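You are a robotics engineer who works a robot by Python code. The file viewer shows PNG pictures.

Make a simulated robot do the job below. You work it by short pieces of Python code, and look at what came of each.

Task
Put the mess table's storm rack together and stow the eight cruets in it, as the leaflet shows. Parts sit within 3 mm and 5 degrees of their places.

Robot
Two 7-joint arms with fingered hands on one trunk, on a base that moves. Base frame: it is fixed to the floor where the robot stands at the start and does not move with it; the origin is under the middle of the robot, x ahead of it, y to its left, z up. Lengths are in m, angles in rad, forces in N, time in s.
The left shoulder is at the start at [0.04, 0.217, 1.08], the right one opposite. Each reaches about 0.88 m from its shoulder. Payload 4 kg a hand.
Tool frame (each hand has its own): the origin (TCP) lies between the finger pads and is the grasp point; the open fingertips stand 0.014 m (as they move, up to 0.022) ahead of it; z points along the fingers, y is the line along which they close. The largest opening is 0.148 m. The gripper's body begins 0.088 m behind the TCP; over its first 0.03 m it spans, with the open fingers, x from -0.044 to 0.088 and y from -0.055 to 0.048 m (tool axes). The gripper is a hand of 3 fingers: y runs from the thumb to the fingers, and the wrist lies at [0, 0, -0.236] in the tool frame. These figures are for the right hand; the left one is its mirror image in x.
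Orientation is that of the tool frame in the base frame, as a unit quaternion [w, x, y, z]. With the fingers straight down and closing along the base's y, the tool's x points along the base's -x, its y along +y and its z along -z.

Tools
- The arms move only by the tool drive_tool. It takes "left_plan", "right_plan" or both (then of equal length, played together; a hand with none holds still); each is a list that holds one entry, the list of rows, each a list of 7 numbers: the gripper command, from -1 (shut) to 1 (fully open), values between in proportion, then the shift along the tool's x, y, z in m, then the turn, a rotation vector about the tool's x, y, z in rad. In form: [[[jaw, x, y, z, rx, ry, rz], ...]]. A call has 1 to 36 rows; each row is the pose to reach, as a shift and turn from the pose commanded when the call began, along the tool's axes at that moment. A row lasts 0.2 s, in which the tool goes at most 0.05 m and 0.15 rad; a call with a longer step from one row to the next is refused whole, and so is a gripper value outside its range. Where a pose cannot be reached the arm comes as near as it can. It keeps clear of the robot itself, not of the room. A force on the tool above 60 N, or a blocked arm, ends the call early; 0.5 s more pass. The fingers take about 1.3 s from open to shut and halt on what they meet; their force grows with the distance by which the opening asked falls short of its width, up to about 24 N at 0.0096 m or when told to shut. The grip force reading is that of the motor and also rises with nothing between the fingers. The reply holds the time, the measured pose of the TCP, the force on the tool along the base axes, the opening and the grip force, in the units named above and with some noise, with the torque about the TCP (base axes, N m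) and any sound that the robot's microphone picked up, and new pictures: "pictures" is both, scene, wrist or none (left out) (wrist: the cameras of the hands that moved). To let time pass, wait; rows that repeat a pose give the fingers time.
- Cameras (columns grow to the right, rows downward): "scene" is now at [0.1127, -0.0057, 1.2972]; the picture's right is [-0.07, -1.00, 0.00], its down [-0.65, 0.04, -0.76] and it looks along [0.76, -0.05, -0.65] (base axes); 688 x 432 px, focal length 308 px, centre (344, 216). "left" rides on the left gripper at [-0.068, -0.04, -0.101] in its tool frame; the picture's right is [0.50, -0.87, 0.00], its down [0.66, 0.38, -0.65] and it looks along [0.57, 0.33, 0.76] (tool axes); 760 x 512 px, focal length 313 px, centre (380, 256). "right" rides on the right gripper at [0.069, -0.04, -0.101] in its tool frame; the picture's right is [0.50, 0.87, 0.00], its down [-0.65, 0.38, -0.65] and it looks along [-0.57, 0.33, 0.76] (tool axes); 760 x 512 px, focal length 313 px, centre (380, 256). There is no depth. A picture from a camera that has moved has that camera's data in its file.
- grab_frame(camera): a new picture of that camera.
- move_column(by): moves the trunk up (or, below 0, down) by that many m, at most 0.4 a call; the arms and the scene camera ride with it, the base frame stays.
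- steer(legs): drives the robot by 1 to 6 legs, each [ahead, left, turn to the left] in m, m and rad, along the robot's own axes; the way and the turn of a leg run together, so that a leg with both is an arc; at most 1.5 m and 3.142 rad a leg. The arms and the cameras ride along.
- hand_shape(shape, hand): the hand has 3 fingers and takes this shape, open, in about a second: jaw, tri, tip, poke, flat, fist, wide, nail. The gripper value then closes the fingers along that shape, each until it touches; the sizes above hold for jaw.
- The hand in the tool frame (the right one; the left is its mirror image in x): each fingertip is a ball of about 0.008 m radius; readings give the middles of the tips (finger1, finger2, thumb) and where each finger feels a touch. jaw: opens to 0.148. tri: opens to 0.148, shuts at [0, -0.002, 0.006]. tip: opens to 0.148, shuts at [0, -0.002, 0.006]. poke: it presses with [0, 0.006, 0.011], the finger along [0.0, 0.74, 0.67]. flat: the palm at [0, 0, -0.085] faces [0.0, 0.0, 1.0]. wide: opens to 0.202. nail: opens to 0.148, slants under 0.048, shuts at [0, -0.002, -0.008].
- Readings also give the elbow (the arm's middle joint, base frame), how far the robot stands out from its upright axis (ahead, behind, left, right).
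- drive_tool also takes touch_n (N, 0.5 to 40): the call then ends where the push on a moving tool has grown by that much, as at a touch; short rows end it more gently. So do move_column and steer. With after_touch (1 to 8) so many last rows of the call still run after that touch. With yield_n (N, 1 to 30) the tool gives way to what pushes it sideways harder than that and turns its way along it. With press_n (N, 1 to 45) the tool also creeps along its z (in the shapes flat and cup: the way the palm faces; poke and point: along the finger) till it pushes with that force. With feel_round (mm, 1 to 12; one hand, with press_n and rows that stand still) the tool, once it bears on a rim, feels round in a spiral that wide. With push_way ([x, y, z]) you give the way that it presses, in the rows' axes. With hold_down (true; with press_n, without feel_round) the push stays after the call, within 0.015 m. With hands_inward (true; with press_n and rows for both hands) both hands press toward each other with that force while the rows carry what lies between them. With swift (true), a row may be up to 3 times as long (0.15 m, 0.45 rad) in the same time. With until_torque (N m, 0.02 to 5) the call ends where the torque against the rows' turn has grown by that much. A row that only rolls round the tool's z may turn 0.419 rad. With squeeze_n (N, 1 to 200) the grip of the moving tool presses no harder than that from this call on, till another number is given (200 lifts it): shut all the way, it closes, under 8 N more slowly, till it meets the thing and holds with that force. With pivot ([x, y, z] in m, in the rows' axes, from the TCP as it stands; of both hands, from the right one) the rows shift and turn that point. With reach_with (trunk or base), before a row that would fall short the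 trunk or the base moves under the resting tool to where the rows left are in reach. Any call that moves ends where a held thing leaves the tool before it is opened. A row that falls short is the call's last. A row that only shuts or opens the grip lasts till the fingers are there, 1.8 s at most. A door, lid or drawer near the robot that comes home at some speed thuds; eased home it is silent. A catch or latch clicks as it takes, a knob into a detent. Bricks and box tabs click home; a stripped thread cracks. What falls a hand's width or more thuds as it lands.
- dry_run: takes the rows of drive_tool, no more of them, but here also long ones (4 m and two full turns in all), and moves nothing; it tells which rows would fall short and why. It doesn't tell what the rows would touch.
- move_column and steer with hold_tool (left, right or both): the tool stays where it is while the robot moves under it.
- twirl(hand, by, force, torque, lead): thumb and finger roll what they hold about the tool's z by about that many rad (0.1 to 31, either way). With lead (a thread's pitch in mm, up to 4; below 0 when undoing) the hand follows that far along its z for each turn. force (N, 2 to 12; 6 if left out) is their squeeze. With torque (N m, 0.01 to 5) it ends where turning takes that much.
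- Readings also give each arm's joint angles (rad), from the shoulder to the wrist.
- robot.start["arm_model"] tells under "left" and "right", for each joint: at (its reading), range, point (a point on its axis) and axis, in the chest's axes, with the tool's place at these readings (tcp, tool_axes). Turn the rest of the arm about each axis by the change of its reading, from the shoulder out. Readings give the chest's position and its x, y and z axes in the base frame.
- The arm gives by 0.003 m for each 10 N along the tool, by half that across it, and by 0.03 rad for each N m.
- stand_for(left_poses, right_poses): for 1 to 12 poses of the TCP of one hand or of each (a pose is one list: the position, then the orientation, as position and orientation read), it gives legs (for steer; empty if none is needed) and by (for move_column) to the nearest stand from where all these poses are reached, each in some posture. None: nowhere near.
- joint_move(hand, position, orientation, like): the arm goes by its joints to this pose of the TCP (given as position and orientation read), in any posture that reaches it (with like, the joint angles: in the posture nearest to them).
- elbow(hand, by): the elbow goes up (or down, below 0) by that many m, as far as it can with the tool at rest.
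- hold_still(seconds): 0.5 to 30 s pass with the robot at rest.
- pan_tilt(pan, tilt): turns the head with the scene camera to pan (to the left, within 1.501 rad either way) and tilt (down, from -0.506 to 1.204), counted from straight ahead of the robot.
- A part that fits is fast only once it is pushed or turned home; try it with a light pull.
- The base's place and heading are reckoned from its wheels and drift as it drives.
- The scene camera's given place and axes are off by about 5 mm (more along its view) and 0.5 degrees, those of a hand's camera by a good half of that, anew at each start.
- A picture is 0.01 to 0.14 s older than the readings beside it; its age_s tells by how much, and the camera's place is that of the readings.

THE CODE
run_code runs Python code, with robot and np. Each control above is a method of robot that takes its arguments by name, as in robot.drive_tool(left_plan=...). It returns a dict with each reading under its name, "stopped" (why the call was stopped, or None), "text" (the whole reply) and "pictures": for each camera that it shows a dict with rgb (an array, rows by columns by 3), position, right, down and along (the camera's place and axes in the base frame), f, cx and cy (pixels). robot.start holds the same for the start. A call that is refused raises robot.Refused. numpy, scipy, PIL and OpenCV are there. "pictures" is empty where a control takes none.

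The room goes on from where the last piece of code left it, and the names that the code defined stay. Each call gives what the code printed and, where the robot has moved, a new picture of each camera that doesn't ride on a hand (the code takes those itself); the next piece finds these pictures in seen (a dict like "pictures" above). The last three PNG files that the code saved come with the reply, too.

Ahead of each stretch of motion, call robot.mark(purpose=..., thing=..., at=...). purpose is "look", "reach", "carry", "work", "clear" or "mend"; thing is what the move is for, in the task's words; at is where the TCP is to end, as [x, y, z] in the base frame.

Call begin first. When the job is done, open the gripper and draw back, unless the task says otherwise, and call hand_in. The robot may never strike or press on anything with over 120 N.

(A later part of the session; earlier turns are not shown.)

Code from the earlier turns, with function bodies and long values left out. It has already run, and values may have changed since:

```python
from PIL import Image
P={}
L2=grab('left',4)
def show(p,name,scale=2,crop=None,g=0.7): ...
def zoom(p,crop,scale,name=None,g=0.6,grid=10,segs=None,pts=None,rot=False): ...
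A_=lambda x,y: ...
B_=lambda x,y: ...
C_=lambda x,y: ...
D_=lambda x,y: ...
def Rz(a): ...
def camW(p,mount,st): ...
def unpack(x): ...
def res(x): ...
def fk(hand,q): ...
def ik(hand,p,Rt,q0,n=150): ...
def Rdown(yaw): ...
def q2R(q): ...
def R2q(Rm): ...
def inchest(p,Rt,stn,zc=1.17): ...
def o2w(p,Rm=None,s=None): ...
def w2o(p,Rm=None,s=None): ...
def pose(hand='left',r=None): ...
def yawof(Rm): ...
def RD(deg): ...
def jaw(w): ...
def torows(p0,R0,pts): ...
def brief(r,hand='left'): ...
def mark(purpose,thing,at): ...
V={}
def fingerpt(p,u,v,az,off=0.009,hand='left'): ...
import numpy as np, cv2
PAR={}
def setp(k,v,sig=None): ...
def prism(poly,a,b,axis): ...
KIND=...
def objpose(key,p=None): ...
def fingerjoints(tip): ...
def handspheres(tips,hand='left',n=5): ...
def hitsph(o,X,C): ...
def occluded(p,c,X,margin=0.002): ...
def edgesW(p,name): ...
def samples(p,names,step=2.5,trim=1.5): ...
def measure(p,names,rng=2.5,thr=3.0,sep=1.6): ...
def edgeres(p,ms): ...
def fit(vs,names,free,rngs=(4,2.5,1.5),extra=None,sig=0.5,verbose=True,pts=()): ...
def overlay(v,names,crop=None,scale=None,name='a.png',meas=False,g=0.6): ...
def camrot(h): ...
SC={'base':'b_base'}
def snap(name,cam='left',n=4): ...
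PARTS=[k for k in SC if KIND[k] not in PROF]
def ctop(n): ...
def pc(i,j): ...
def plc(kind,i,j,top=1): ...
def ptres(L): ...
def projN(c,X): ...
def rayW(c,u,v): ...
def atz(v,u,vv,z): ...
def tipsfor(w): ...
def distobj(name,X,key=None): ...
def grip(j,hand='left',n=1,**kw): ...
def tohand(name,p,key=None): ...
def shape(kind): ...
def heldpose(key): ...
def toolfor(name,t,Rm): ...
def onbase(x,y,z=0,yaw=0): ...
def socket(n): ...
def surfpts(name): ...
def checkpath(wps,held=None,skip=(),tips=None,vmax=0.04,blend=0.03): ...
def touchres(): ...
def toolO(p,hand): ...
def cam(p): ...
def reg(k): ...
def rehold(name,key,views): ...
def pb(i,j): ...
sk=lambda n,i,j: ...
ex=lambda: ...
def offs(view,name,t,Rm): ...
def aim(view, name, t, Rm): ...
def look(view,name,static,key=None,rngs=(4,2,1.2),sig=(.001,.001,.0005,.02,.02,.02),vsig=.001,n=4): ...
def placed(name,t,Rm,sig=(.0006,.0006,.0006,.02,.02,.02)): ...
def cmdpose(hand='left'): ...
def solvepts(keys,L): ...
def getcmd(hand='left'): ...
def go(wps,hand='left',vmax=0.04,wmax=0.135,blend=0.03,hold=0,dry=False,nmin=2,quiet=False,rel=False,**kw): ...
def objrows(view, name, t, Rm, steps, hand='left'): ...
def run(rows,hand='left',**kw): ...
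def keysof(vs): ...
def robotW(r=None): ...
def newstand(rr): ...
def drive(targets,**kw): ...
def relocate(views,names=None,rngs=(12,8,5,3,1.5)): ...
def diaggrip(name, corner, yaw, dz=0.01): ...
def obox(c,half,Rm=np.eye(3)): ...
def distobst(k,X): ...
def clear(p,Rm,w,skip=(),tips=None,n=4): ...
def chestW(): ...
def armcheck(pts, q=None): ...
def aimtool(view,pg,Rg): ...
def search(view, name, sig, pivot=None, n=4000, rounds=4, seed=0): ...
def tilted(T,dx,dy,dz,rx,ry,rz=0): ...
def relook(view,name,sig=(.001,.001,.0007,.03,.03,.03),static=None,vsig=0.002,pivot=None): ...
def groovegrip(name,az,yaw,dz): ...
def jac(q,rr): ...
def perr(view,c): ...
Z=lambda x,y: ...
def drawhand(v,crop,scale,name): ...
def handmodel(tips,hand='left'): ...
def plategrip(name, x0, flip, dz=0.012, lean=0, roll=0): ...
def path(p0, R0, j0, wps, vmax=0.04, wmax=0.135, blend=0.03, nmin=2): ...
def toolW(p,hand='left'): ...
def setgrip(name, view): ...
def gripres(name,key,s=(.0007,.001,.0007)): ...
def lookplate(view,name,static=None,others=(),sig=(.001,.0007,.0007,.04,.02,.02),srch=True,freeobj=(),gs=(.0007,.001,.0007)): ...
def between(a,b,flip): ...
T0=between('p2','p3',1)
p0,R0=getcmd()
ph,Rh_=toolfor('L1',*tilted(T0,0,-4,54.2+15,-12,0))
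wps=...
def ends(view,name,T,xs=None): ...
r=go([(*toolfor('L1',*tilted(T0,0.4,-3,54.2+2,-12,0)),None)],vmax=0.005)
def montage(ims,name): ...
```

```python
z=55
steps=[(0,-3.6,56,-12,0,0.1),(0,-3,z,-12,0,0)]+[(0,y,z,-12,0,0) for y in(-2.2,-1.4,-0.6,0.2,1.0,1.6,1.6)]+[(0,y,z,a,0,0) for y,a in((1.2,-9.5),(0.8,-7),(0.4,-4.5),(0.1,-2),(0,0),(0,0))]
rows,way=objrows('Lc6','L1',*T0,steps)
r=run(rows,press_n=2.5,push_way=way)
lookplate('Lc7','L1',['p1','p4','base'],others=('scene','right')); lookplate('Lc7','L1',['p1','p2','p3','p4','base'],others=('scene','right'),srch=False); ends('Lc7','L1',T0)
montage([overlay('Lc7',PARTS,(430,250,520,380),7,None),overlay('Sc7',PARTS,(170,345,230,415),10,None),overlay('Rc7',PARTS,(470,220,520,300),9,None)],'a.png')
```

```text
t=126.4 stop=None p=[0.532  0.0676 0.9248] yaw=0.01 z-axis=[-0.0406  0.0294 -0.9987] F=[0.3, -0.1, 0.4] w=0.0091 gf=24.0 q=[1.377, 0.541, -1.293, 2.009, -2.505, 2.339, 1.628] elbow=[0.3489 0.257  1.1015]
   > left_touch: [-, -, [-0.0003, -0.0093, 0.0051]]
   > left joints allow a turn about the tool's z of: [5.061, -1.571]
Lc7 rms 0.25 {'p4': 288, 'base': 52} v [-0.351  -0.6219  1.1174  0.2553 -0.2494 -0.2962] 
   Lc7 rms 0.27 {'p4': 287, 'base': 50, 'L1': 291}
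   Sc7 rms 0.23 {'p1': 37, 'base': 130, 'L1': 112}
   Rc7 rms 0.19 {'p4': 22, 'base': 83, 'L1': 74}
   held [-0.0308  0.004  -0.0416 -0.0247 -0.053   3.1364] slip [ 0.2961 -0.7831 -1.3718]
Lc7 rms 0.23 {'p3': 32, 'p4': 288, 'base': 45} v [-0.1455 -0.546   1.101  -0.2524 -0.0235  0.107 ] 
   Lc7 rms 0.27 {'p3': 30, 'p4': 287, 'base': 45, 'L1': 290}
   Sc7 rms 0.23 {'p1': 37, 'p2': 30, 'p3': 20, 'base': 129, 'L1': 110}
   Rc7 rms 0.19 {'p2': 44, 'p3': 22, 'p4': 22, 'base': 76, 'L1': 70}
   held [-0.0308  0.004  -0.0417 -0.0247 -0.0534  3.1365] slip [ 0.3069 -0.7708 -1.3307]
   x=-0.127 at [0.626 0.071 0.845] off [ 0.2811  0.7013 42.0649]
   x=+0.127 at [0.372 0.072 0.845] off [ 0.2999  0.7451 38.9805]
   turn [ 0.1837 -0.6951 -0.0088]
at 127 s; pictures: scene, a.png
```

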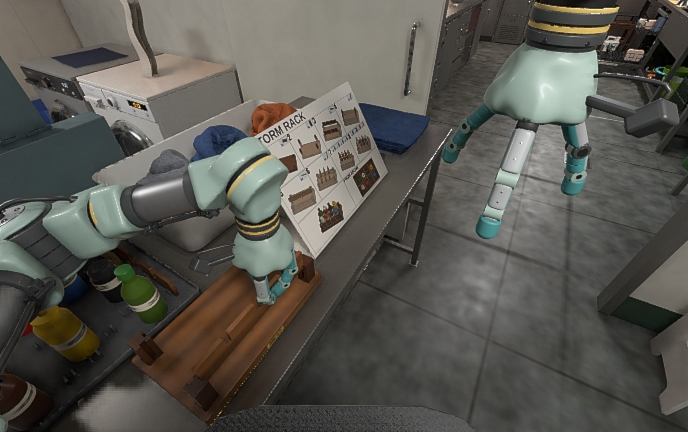

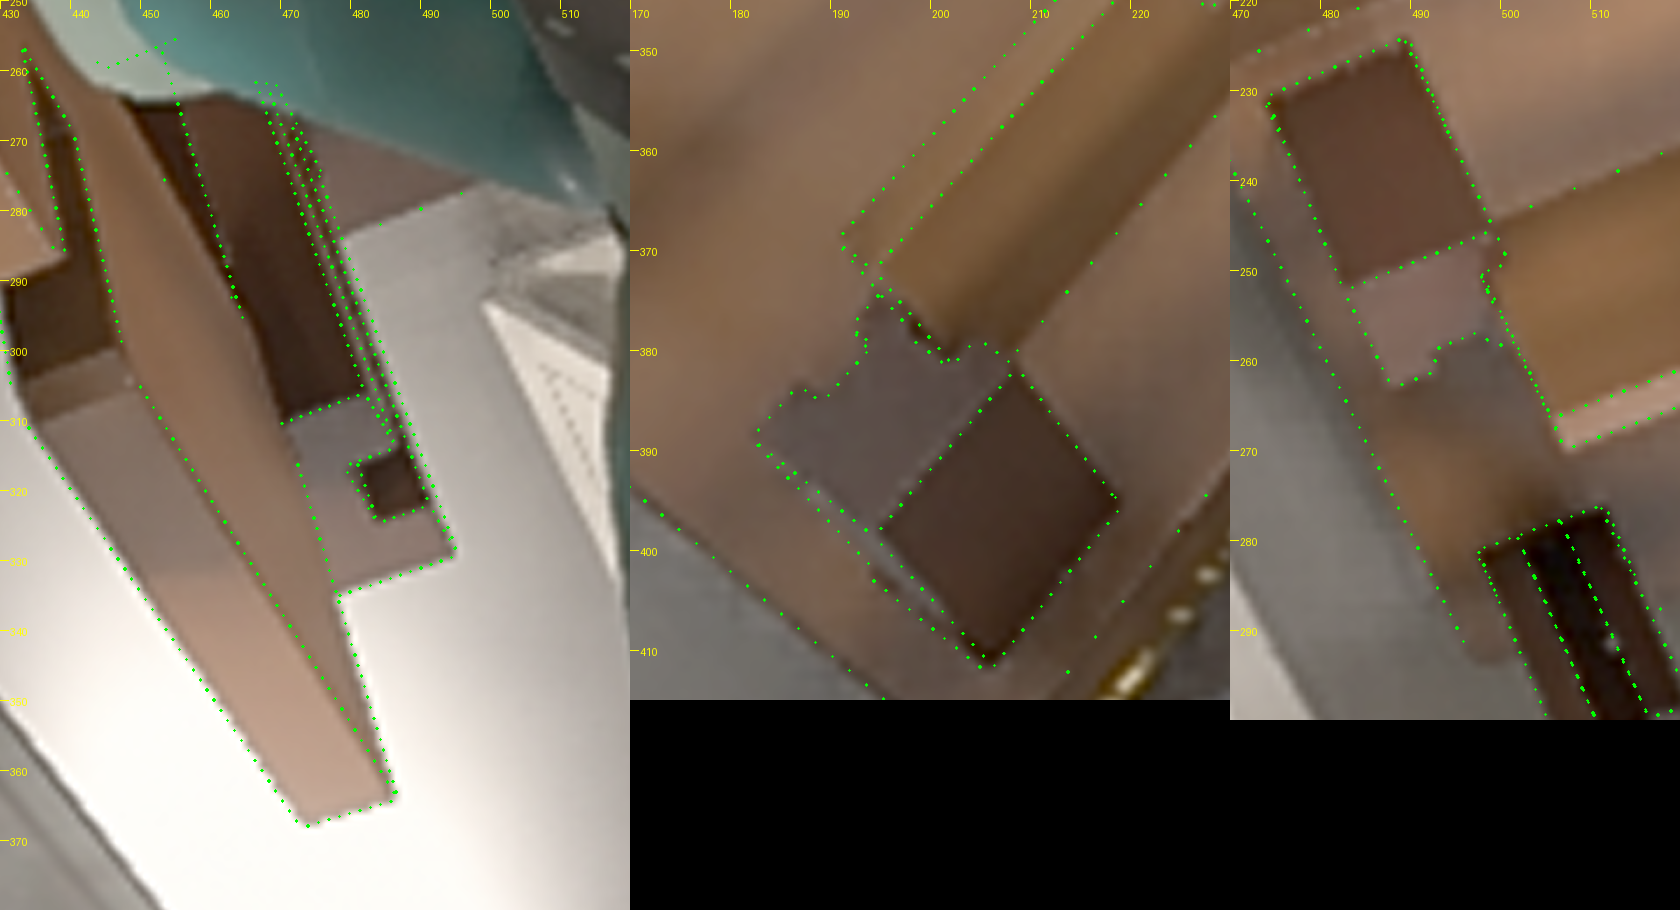

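```python
pa,Ra=aim('Lc7','L1',*tilted(T0,0.1,0.3,30,0,0)); pb_,_=aim('Lc7','L1',*tilted(T0,0.1,0.3,-4,0,0))
r=go([(pa,Ra,None),(pb_,None,None)],vmax=0.005,rel=True,blend=0.002,touch_n=5)
lookplate('Lc8','L1',['p1','p2','p3','p4','base'],others=('scene','right')); ends('Lc8','L1',T0)
montage([overlay('Lc8',PARTS,(430,250,520,380),7,None),overlay('Sc8',PARTS,(170,345,230,415),10,None),overlay('Rc8',PARTS,(470,220,520,300),9,None)],'a.png')
```

```text
t=129.3 stop=stopped in row 11 (left hand): the force on the tool changed by as much as was asked; the commanded pose now lies on the row's line, as far along as the tool got p=[0.5326 0.0667 0.8853] yaw=0.13 z-axis=[-0.0515  0.0227 -0.9984] F=[-1.1, -0.3, 0.9] w=0.0093 gf=24.2 q=[1.306, 0.543, -1.346, 1.991, -2.525, 2.241, 1.667] elbow=[0.3455 0.2541 1.0809]
   > left_touch: [-, -, [-0.0007, -0.0089, 0.0053]]
   > left joints allow a turn about the tool's z of: [5.061, -1.571]
   > stopped in row 11 (left hand): the force on the tool changed by as much as was asked; the commanded pose now lies on the row's line, as far along as the tool got
Lc8 rms 0.27 {'p3': 156, 'p4': 138, 'base': 69} v [-1.1715 -0.0628  0.4621  0.4477 -0.5529 -1.3213] 
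   Lc8 rms 0.29 {'p3': 145, 'p4': 137, 'base': 69, 'L1': 261}
   Sc8 rms 0.27 {'p1': 36, 'p2': 32, 'p3': 24, 'base': 111, 'L1': 94}
   Rc8 rms 0.22 {'p2': 57, 'p3': 24, 'p4': 24, 'base': 76, 'L1': 58}
   held [-0.0309  0.0042 -0.0412 -0.0187 -0.0541  3.1371] slip [ 0.1804 -0.7761 -1.8339]
   x=-0.127 at [0.626 0.071 0.845] off [-0.5097  0.4014  1.5709]
   x=+0.127 at [0.372 0.072 0.845] off [-0.5085  0.0919  0.7205]
   turn [ 0.2507 -0.1918  0.0701]
at 129 s; pictures: scene, a.png
```

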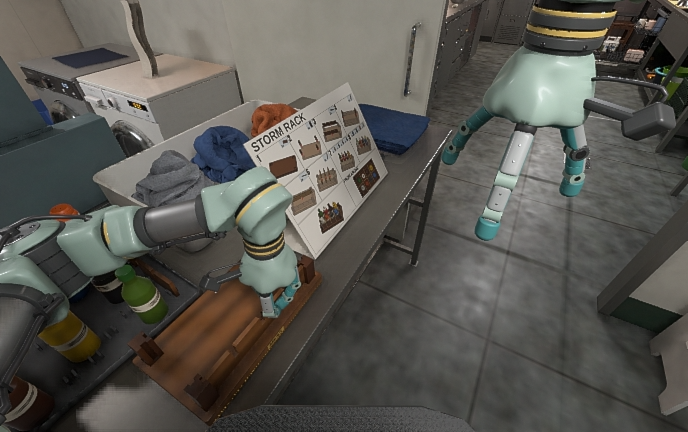

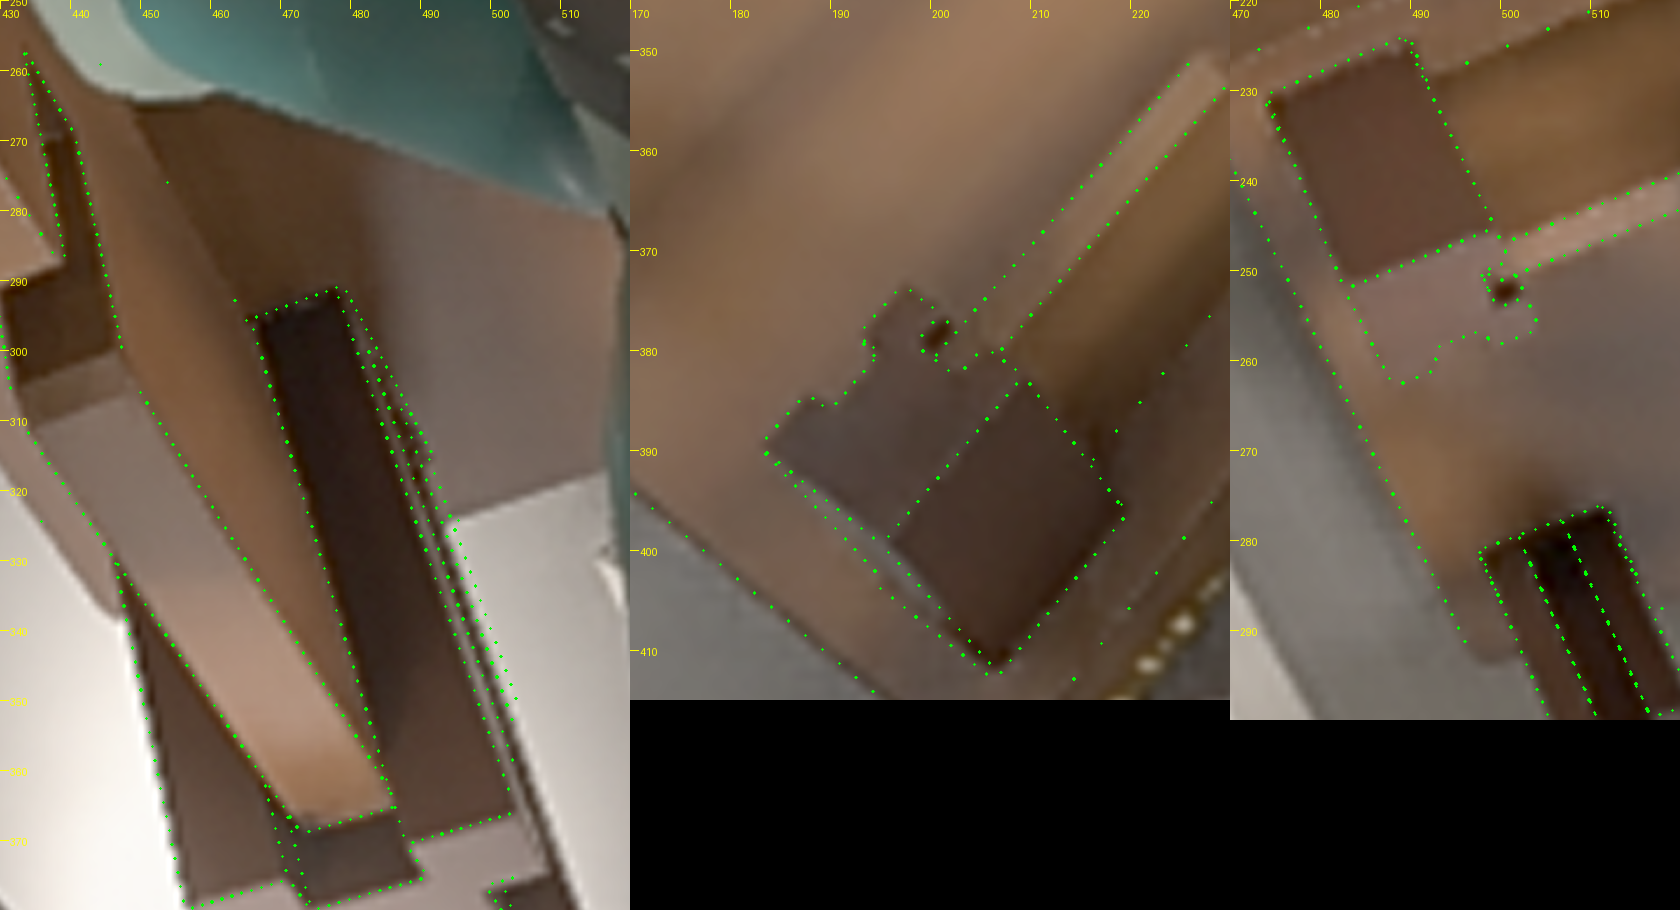

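```python
mark('clear','long wall',pose()[0]+[0,0,0.1])
r=grip(jaw(0.046))
placed('L1',*T0,sig=(.001,.001,.001,.03,.01,.01)); snap('Lc9'); snap('Sc9','scene'); snap('Rc9','right')
look('Lc9',None,[k for k in PARTS if k!='L1'],vsig=0.002)
RACK=['base','p1','p2','p3','p4','L1']
fit(['Lc9','Sc9','Rc9'],RACK,['f_L1','f_p2','f_p3','v_Lc9','v_Sc9','v_Rc9'],rngs=(3,1.5)); ends('Lc9','L1',T0)
montage([zoom(V['La4'],(0,0,380,140),2,g=0.35),zoom(V['Lb1'],(0,0,340,220),2,g=0.5)],'a.png'); montage([zoom(V['Lc5'],(0,0,330,260),2,g=0.5),zoom(V['La16'],(0,0,200,230),2.5,g=0.35),zoom(V['Lc9'],(0,0,300,260),2,g=0.5)],'b.png')
```

```text
t=130.7 stop=None p=[0.5338 0.0667 0.8862] yaw=0.00 z-axis=[-0.0495  0.0225 -0.9985] F=[-0.3, 0.2, -0.7] w=0.0461 gf=0.1 q=[1.306, 0.543, -1.346, 1.986, -2.525, 2.239, 1.663] elbow=[0.3455 0.2541 1.0809]
   > left_mean force: [-0.15, -0.21, 0.36]
   > right_mean force: [0.24, 0.02, -0.1]
   > left joints allow a turn about the tool's z of: [5.061, -1.571]
   tips [[-0.0266, 0.0154, 0.0059], [0.0276, 0.015, 0.006], [-0.0001, -0.0314, 0.006]] torque [-0.01, 0.0, 0.01]
Lc9 rms 0.28 {'base': 68, 'p3': 189, 'p4': 137} v [-1.3742  0.0214 -0.7256  0.5169 -0.5638 -0.9953] 
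rms {'Lc9': (570, 0.27), 'Sc9': (290, 0.26), 'Rc9': (231, 0.2)}
  f_L1 [ 0.499   0.072   0.8462  0.0052 -0.0036  3.1389] +- [0.17 0.11 0.14 2.17 1.3  0.6 ]
  f_p2 [0.3634 0.0718 0.8343 0.01   0.0024 0.0085] +- [0.36 0.42 0.36 7.19 6.62 8.74]
  f_p3 [0.6346 0.0709 0.8343 0.0018 0.0022 1.5517] +- [0.3  0.2  0.15 3.   3.63 6.2 ]
   x=-0.127 at [0.626 0.071 0.845] off [0.0499 0.7358 1.3464]
   x=+0.127 at [0.372 0.072 0.845] off [0.0512 0.1407 0.4415]
   turn [ 0.2962 -0.204   0.1346]
at 131 s; pictures: scene, a.png, b.png
```

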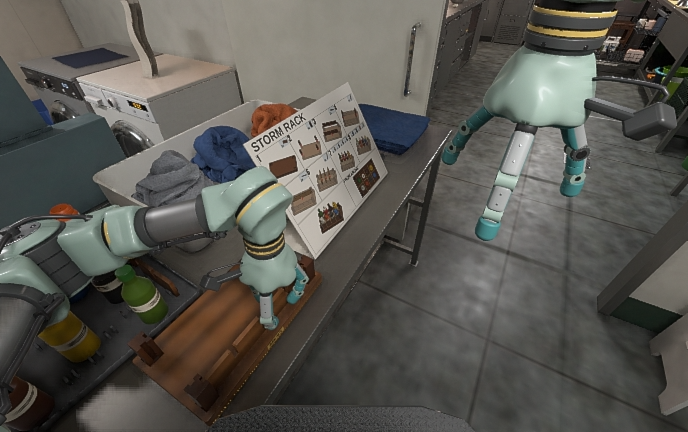

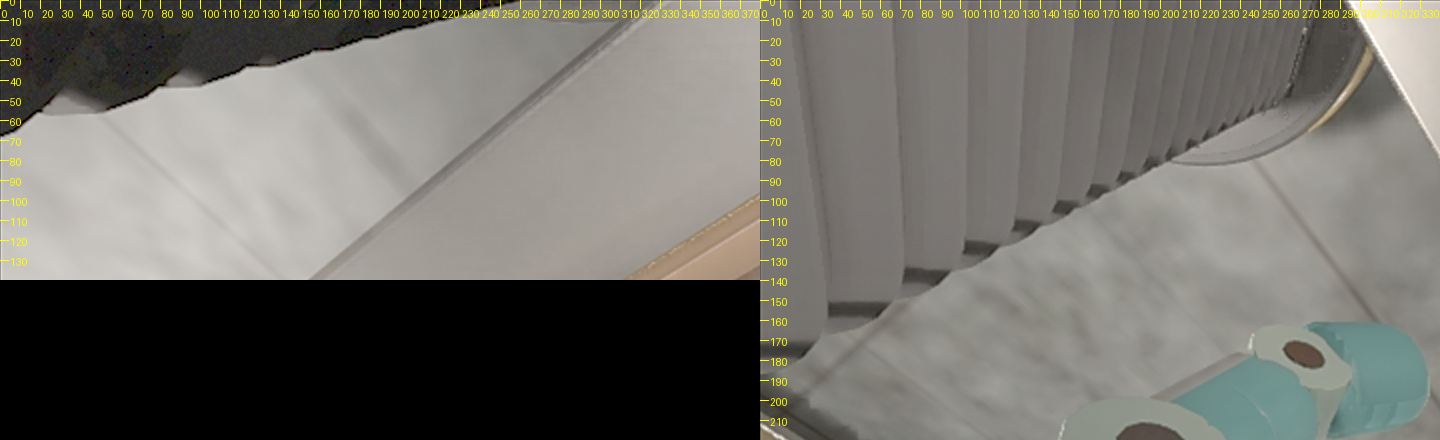

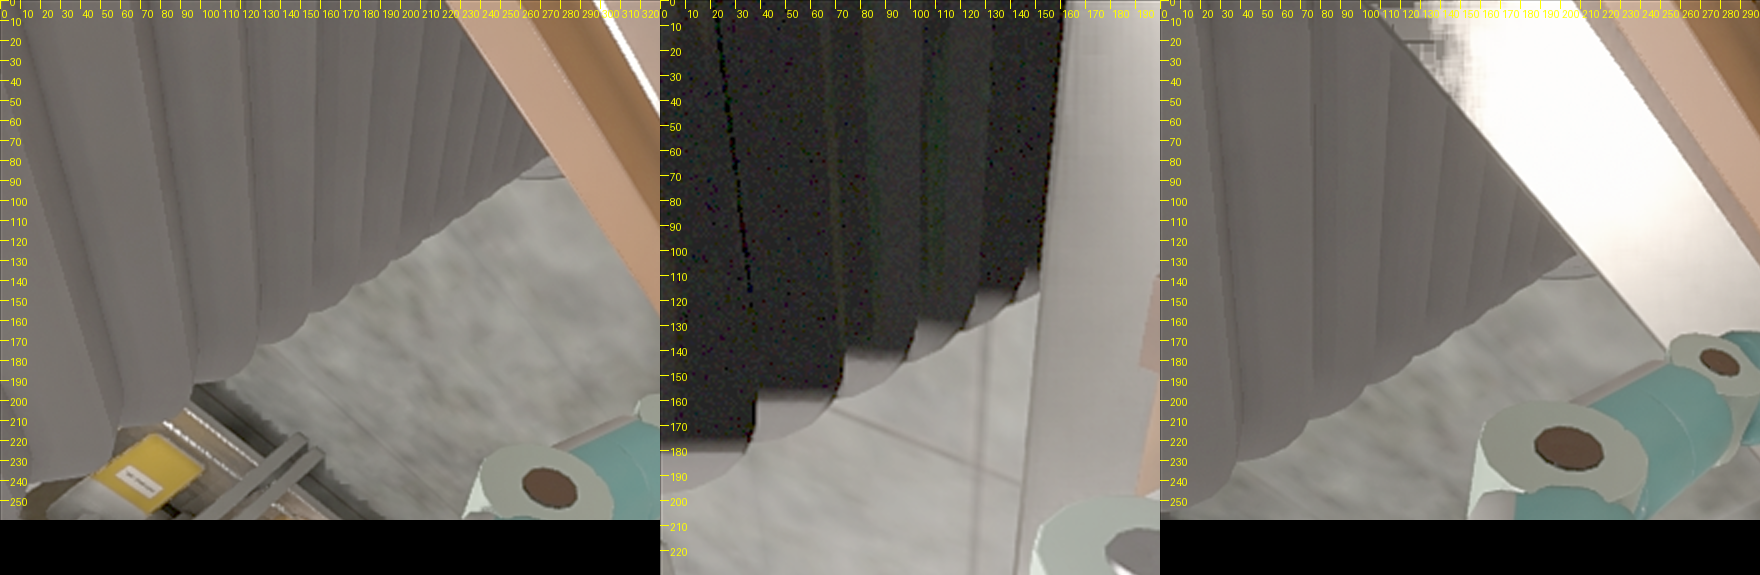

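```python
def tangW(v,u,w):
    p=V[v]; o,d=rayW(cam(p),u,w); s=PAR['st%d'%p['st']]; x=p['r']['robot x, y, heading']; c=o2w([x[0],x[1],0],s=s); Zr=Rz(-(x[2]+s[2]))
    o=Zr@(o-c); d=Zr@d; dd=d[:2]/np.linalg.norm(d[:2]); t=-o[:2]@dd; q=o+d*t/np.linalg.norm(d[:2])
    return round(np.degrees(np.arctan2(q[1],q[0]))),round(np.linalg.norm(q[:2]),4),round(q[2],2)
for v,u,w in [('La4',50,56),('La4',150,26),('Lb1',55,162),('Lb1',130,115),('Lc5',140,169),('Lc5',230,107),('La16',55,170),('La16',135,124),('Lc9',58,223),('Lc9',150,163)]: print(v,tangW(v,u,w))
V['L0']=dict(P['left'],cam='left',st=90,r=robot.start); reg('L0'); V['L2s']=dict(L2,cam='left',st=90,r=robot.start)
for u,w in [(1000/2,430/2),(1060/2,555/2),(1100/2,630/2),(950/2,320/2)]: print('L0',tangW('L0',u,w))
zoom(V['L0'],(440,60,640,380),4,'a.png',g=0.5)
```

```text
La4 (-19, np.float64(0.2431), np.float64(0.85))
La4 (-20, np.float64(0.2412), np.float64(0.77))
Lb1 (-38, np.float64(0.2301), np.float64(0.87))
Lb1 (-39, np.float64(0.2237), np.float64(0.73))
Lc5 (-32, np.float64(0.2285), np.float64(0.77))
Lc5 (-32, np.float64(0.2277), np.float64(0.56))
La16 (-36, np.float64(0.239), np.float64(0.81))
La16 (-37, np.float64(0.238), np.float64(0.67))
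Lc9 (-33, np.float64(0.2265), np.float64(0.72))
Lc9 (-33, np.float64(0.2256), np.float64(0.56))
L0 (95, np.float64(0.1662), np.float64(0.52))
L0 (94, np.float64(0.1709), np.float64(0.75))
L0 (94, np.float64(0.1699), np.float64(0.84))
L0 (96, np.float64(0.1556), np.float64(0.19))
at 131 s; pictures: a.png
```

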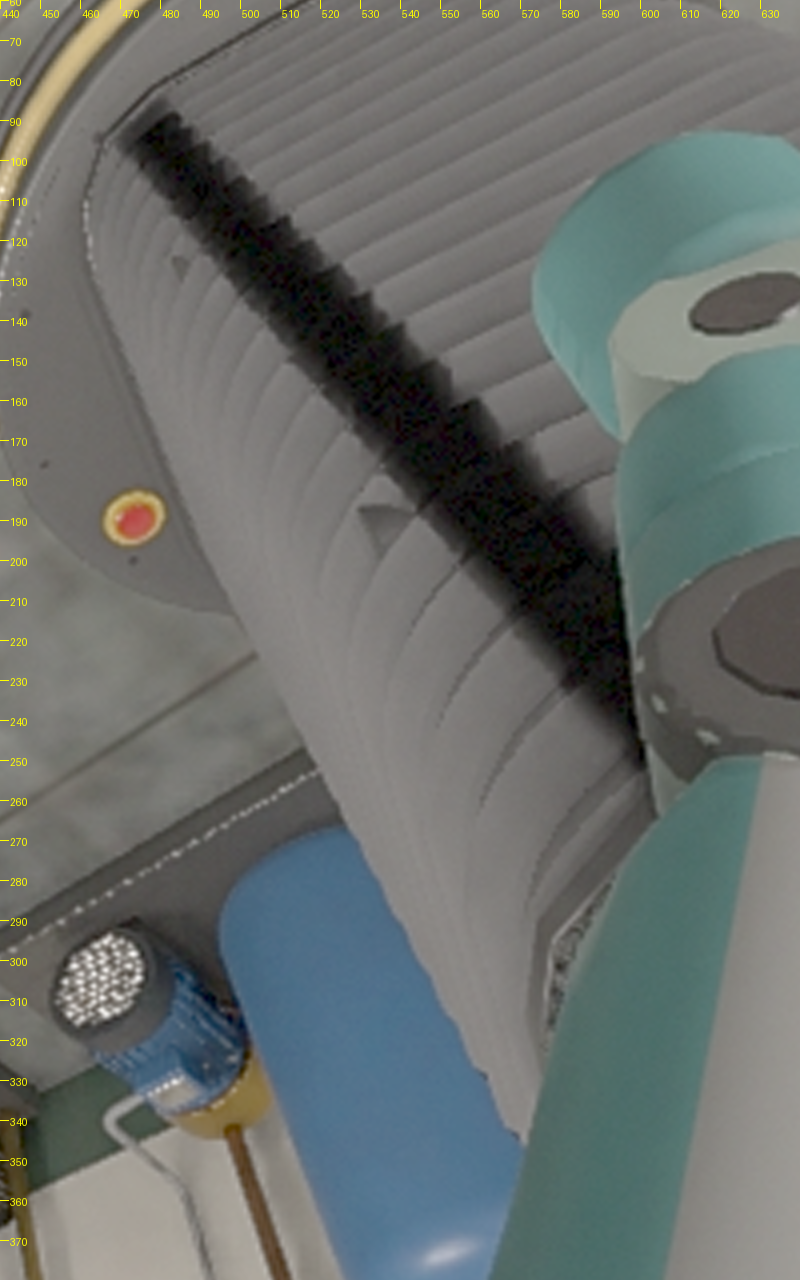

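```python
print(o2w(r['chest position']),robotW())
for x0 in (-0.024,0.024):
    for roll in (0,5):
        pg,Rg=plategrip('L2',x0,0,roll=roll); c,Rc=chestW(); sh=c+Rc@np.array([0.0354,0.2164,0.001])
        print(x0,roll,pg,Rg[:,2],'wrist dist %.3f'%np.linalg.norm(pg-0.236*Rg[:,2]-sh),clear(pg,Rg,0.046))
pg,Rg=plategrip('L2',-0.024,0,roll=4)
p0,R0=getcmd()
wps=[(p0+[0,0,0.05],None,None),([0.44,0.2,1.03],None,None),([0.28,0.50,1.03],Rg,None),(pg+[0,-0.005,0.10],None,None),(pg+[0,0,0.025],None,None),(pg,None,None,0.007)]
checkpath(wps); armcheck(go(wps,dry=True))
# clearance where it will be set down
Tb=between('p1','p4',0); 
for z,rx in ((56,12),(0,0)):
    t,Rm=tilted(Tb,0,0,z,rx,0); t2,Rm2=objpose('t_L2'); Rt=Rm@Rm2.T@Rg; pt=t+Rm@Rm2.T@(pg-t2); print(pt,clear(pt,Rt,0.046))
```

```text
[ 0.2249 -0.2509  1.161 ] [ 0.2231 -0.2526  0.5159]
-0.024 0 [0.2644 0.5636 0.8653] [ 0.  0. -1.] wrist dist 0.623 [('cB', -8.5), ('L2', 6.6), ('red', 22.0), ('D', 22.2)]
-0.024 5 [0.2644 0.5631 0.8649] [ 0.0035  0.0871 -0.9962] wrist dist 0.602 [('cB', -8.9), ('L2', 6.5), ('red', 17.3), ('table', 24.4)]
0.024 0 [0.3124 0.5617 0.8653] [ 0.  0. -1.] wrist dist 0.631 [('L2', 6.6), ('blue', 16.5), ('red', 18.2), ('table', 26.1)]
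0.024 5 [0.3124 0.5612 0.8649] [ 0.0035  0.0871 -0.9962] wrist dist 0.611 [('L2', 6.5), ('blue', 11.7), ('red', 14.2), ('table', 24.4)]
  clear ('hand', 'cB') (-8.9, array([0.264, 0.563, 0.865]))
  clear ('hand', 'L2') (6.5, array([0.264, 0.563, 0.872]))
  clear ('hand', 'L1') (7.3, array([0.534, 0.067, 0.901]))
  clear ('hand', 'red') (18.3, array([0.264, 0.563, 0.865]))
  clear ('hand', 'table') (24.7, array([0.264, 0.563, 0.865]))
  clear ('hand', 'D') (25.0, array([0.264, 0.563, 0.865]))
24 rows: every row is in reach
  arm: least clearance (np.float64(0.082), 'green') ik error 0.0002 last q [ 1.38  1.24 -1.51  0.9  -2.09  1.66  0.18] elbow [0.1076 0.318  1.1361]
[0.4757 0.1943 0.9403] [('green', 59.2), ('p1', 69.2), ('base', 76.0), ('S1', 86.3)]
[0.4757 0.2026 0.8861] [('base', 24.8), ('green', 36.7), ('S1', 41.2), ('table', 45.9)]
at 131 s; pictures: scene
```

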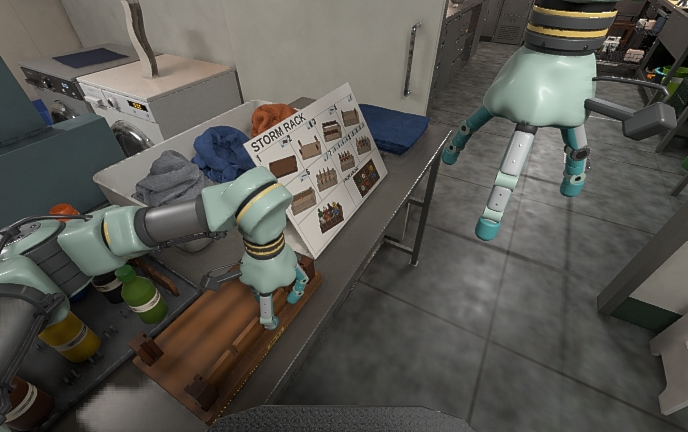

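```python
import inspect
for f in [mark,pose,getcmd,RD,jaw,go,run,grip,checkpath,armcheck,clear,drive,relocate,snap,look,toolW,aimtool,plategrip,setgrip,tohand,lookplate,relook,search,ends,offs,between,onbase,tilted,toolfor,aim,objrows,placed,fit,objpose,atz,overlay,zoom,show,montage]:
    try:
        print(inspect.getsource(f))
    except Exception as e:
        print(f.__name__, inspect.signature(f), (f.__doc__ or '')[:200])
print(pose())
print(SC)
```

```text
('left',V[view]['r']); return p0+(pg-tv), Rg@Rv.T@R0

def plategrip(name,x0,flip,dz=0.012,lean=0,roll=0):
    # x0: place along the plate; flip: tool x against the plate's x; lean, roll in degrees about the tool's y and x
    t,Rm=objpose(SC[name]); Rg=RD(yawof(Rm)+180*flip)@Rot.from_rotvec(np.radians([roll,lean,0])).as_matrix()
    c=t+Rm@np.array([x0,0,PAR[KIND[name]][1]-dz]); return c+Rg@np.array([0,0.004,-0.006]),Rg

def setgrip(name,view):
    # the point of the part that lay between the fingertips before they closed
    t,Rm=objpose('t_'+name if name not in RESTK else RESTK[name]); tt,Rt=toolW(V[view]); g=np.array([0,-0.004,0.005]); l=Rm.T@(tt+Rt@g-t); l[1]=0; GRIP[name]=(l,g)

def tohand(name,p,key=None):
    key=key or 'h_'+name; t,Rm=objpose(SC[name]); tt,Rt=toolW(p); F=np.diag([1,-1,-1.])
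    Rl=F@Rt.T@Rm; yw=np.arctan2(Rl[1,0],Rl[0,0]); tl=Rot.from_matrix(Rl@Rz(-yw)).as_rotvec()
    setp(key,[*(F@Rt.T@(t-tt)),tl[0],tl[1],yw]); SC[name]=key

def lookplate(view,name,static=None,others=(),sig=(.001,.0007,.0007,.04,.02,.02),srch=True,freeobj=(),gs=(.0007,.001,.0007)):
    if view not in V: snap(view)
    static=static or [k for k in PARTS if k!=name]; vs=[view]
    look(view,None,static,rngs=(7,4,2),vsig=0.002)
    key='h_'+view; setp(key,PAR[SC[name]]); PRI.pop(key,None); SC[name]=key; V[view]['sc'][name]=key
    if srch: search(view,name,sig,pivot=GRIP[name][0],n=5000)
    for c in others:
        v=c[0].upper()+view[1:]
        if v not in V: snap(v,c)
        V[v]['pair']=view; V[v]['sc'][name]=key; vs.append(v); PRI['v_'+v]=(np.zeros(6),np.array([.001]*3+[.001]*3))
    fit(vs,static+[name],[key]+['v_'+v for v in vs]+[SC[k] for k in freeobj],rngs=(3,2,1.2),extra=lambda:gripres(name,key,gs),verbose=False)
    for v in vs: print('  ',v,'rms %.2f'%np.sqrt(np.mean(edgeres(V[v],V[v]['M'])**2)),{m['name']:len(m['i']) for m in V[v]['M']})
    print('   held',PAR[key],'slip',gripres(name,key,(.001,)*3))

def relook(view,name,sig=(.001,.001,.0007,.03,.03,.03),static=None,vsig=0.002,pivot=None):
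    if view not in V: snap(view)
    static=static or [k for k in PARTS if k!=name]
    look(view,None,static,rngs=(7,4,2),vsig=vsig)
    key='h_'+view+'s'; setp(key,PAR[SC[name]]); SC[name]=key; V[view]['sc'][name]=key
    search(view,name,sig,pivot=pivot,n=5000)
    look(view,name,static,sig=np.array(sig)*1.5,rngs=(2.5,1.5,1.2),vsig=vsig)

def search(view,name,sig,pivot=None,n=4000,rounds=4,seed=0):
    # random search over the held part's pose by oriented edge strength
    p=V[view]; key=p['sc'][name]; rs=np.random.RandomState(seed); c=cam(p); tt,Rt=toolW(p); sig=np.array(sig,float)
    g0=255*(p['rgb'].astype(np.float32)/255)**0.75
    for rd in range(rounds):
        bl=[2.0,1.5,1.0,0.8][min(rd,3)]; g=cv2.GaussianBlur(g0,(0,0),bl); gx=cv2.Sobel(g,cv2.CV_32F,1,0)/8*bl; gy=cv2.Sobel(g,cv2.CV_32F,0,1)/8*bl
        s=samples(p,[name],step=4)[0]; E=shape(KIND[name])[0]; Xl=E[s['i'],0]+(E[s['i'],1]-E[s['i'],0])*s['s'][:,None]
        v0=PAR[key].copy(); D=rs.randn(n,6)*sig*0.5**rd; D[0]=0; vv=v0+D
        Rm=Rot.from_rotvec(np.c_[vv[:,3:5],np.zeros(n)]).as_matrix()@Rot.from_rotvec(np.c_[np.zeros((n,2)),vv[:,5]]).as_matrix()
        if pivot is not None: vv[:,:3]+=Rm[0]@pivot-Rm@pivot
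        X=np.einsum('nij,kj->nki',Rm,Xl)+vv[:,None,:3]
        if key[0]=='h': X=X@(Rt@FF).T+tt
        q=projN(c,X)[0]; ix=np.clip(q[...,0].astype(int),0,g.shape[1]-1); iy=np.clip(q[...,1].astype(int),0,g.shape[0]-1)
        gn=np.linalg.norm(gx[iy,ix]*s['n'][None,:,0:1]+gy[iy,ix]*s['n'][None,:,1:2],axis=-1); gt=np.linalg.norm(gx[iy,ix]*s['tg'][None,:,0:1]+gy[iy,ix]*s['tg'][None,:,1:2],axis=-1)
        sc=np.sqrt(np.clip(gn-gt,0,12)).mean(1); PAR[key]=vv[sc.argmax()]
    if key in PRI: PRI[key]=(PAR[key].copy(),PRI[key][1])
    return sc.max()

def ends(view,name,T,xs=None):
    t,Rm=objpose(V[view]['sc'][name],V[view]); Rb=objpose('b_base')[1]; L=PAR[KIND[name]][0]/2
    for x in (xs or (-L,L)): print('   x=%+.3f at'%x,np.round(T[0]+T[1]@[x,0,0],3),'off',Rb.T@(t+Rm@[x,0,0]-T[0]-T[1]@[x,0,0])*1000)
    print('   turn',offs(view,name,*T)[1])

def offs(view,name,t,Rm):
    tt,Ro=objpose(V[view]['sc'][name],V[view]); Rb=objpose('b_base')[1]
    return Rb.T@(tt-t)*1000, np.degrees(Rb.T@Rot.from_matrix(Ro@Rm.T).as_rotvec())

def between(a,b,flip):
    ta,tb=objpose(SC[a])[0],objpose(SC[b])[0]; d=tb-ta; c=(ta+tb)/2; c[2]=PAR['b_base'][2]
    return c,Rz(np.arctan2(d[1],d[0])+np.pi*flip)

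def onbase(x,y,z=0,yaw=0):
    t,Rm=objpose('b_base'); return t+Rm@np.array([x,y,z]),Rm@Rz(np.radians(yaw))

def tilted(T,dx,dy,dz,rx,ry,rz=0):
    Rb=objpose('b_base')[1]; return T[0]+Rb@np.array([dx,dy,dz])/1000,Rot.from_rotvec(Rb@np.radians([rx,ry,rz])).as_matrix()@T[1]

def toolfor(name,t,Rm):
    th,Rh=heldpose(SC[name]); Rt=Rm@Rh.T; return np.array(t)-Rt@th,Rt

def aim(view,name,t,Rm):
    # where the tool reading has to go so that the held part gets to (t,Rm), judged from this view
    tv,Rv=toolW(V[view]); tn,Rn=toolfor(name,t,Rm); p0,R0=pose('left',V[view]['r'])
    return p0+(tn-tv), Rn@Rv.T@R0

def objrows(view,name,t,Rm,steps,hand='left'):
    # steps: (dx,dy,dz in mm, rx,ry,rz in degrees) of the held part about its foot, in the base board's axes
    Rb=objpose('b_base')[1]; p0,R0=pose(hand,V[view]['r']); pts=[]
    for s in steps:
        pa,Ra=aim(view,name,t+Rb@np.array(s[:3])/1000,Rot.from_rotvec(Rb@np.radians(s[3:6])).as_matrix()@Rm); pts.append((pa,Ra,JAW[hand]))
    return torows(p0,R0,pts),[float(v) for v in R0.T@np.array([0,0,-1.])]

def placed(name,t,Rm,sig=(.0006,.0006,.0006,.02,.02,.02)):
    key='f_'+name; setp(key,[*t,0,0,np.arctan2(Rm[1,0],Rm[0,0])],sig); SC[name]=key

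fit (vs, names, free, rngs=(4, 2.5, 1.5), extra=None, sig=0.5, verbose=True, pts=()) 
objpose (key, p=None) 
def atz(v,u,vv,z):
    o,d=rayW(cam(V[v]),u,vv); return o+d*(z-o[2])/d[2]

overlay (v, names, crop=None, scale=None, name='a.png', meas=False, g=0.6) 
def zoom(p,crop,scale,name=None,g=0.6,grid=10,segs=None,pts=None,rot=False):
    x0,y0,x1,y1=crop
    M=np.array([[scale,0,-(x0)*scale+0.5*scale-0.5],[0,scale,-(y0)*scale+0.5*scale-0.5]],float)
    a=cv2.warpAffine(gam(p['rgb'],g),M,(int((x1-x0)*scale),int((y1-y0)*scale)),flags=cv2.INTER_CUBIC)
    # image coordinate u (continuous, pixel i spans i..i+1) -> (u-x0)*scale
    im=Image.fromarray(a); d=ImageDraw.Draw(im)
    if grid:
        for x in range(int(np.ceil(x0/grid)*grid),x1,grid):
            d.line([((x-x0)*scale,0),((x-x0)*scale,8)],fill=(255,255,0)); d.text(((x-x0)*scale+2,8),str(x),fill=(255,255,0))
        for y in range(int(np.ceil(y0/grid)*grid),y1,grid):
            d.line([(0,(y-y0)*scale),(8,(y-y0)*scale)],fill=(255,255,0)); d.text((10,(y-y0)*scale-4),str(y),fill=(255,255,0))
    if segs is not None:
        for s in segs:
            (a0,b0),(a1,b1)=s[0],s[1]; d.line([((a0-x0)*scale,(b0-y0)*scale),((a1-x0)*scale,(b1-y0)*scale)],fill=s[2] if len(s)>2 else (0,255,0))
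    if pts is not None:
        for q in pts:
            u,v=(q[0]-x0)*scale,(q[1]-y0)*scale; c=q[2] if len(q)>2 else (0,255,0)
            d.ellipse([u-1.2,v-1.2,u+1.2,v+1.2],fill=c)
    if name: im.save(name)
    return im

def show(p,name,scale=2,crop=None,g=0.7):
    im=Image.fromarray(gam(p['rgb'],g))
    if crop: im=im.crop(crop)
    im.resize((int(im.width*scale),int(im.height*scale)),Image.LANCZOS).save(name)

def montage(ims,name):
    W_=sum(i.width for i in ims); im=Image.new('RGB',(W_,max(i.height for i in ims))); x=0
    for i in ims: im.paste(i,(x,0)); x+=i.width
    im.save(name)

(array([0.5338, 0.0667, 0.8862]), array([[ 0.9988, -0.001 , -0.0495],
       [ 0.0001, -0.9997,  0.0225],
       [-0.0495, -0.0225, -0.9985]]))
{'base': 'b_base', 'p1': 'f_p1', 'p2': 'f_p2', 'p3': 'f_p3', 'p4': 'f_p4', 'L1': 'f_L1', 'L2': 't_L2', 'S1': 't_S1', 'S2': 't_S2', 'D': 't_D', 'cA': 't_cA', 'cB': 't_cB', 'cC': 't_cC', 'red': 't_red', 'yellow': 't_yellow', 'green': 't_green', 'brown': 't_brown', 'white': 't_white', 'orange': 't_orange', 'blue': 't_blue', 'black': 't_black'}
at 131 s; pictures: none, as the robot has not moved
```

```python
snap('Sd0','scene'); show(V['Sd0'],'a.png',scale=2)
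for roll in (3,5):
    pg,Rg=plategrip('L2',0.024,0,roll=roll)
    print(pg,yawof(Rg),clear(pg,Rg,0.046,skip=('L2',)))
pg,Rg=plategrip('L2',0.024,0,roll=4)
p0,R0=pose()
wps=[(p0+[0,0,0.07],R0,jaw(0.046)),(np.array([0.47,0.2,1.04]),RD(0),jaw(0.046)),(pg+[0,-0.035,0.175],Rg,jaw(0.046)),(pg-0.10*Rg[:,2],Rg,jaw(0.046))]
checkpath(wps)
armcheck(go(wps,dry=True))
```

```text
[0.3124 0.5614 0.8651] -2.2782992643568725 [('blue', 13.6), ('red', 16.0), ('table', 25.1), ('D', 31.8)]
[0.3124 0.5612 0.8649] -2.2782992643568725 [('blue', 11.7), ('red', 14.2), ('table', 24.4), ('D', 33.3)]
  clear ('hand', 'L1') (7.3, array([0.534, 0.067, 0.898]))
  clear ('hand', 'base') (27.2, array([0.534, 0.067, 0.889]))
  clear ('hand', 'red') (30.9, array([0.312, 0.554, 0.965]))
  clear ('hand', 'p3') (36.8, array([0.534, 0.067, 0.889]))
  clear ('hand', 'table') (48.3, array([0.534, 0.067, 0.889]))
  clear ('hand', 'blue') (54.3, array([0.312, 0.554, 0.965]))
19 rows: every row is in reach
  arm: least clearance (np.float64(0.082), 'green') ik error 0.0002 last q [ 1.64  1.17 -1.54  0.9  -2.3   1.97  0.1 ] elbow [0.1371 0.3208 1.1754]
at 131 s; pictures: scene, a.png
```

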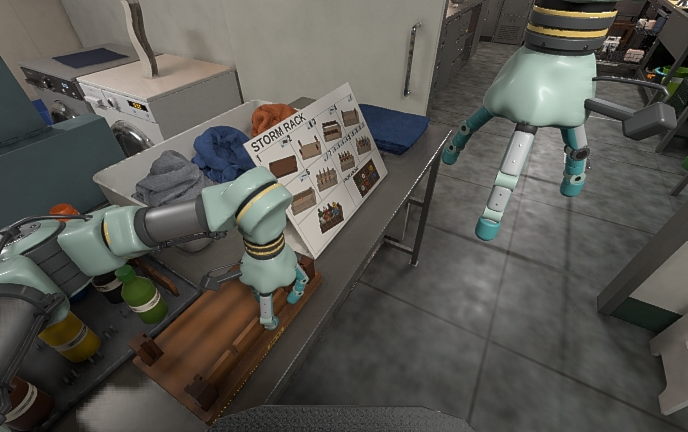

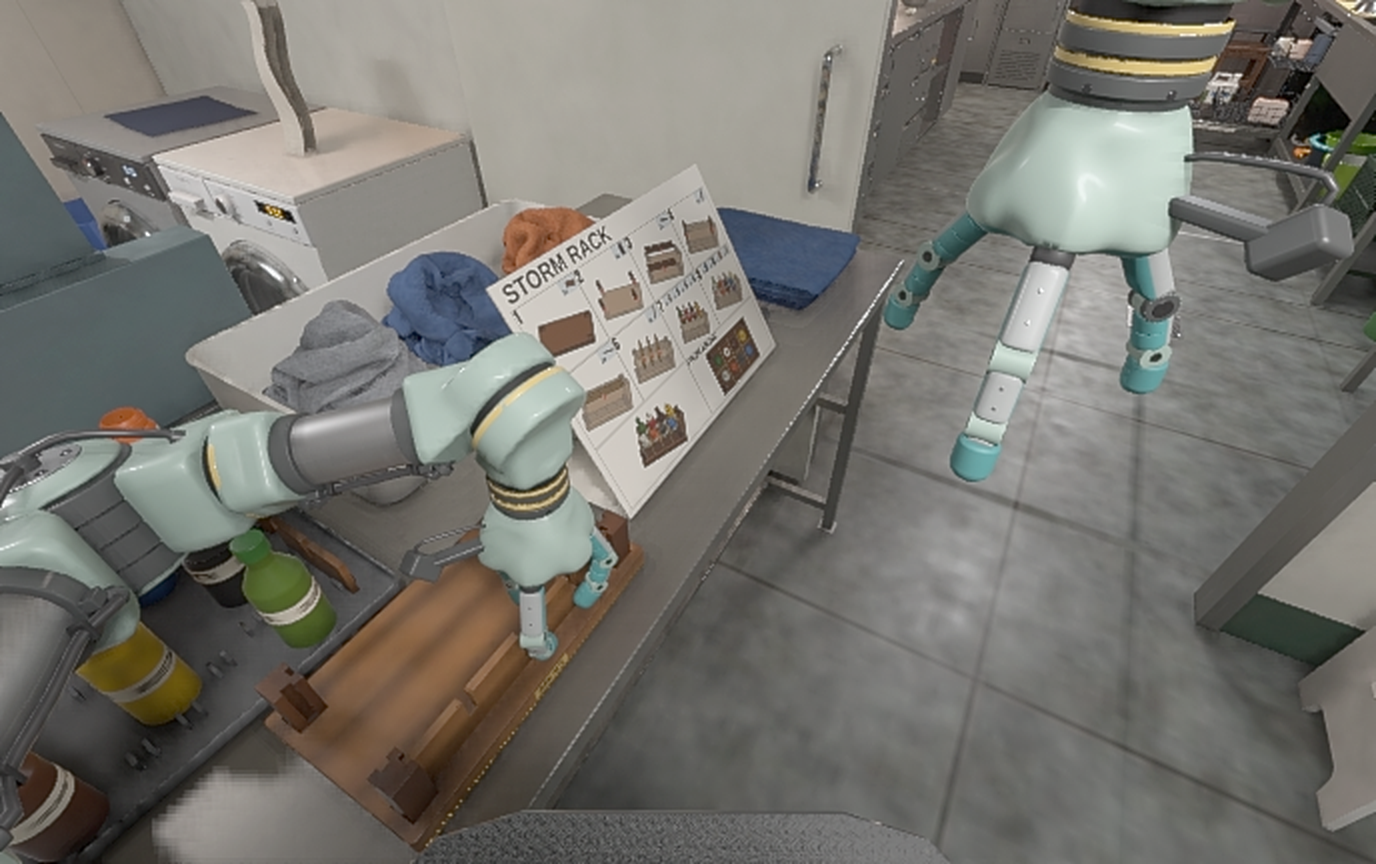

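```python
pg,Rg=plategrip('L2',0.024,0,roll=4)
p0,R0=pose()
mark('reach','second long wall',pg)
wps=[(p0+[0,0,0.07],R0,jaw(0.046)),(np.array([0.47,0.2,1.04]),RD(0),jaw(0.046)),(pg+[0,-0.035,0.175],Rg,jaw(0.046)),(pg-0.10*Rg[:,2],Rg,jaw(0.046)),(pg-0.05*Rg[:,2],Rg,jaw(0.046),0.02)]
checkpath(wps)
go(wps)
look('Ld1',None,[k for k in PARTS],rngs=(7,4,2),vsig=0.002)
overlay('Ld1',PARTS,None,2,'a.png')
```

```text
clear ('hand', 'L1') (7.3, array([0.534, 0.067, 0.9  ]))
  clear ('hand', 'red') (17.9, array([0.312, 0.558, 0.915]))
  clear ('hand', 'blue') (27.2, array([0.312, 0.558, 0.915]))
  clear ('hand', 'base') (27.7, array([0.534, 0.067, 0.89 ]))
  clear ('hand', 'L2') (32.2, array([0.312, 0.558, 0.915]))
  clear ('hand', 'p3') (37.0, array([0.534, 0.067, 0.89 ]))
t=136.3 stop=None p=[0.3123 0.5573 0.9161] yaw=-2.33 z-axis=[ 0.0015  0.0644 -0.9979] F=[0.4, -0.3, -0.1] w=0.0461 gf=0.1 q=[1.524, 1.178, -1.511, 0.908, -2.222, 1.841, 0.161] elbow=[0.1339 0.3201 1.1554]
   > left joints allow a turn about the tool's z of: [3.142, -2.967]
Ld1 rms 0.28 {'base': 7, 'L2': 258, 'S1': 30, 'S2': 61, 'D': 152, 'cB': 231, 'cC': 110} v [-0.7609  0.4825 -0.5651 -0.0204  1.1854 -0.906 ]
at 136 s; pictures: scene, a.png
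```

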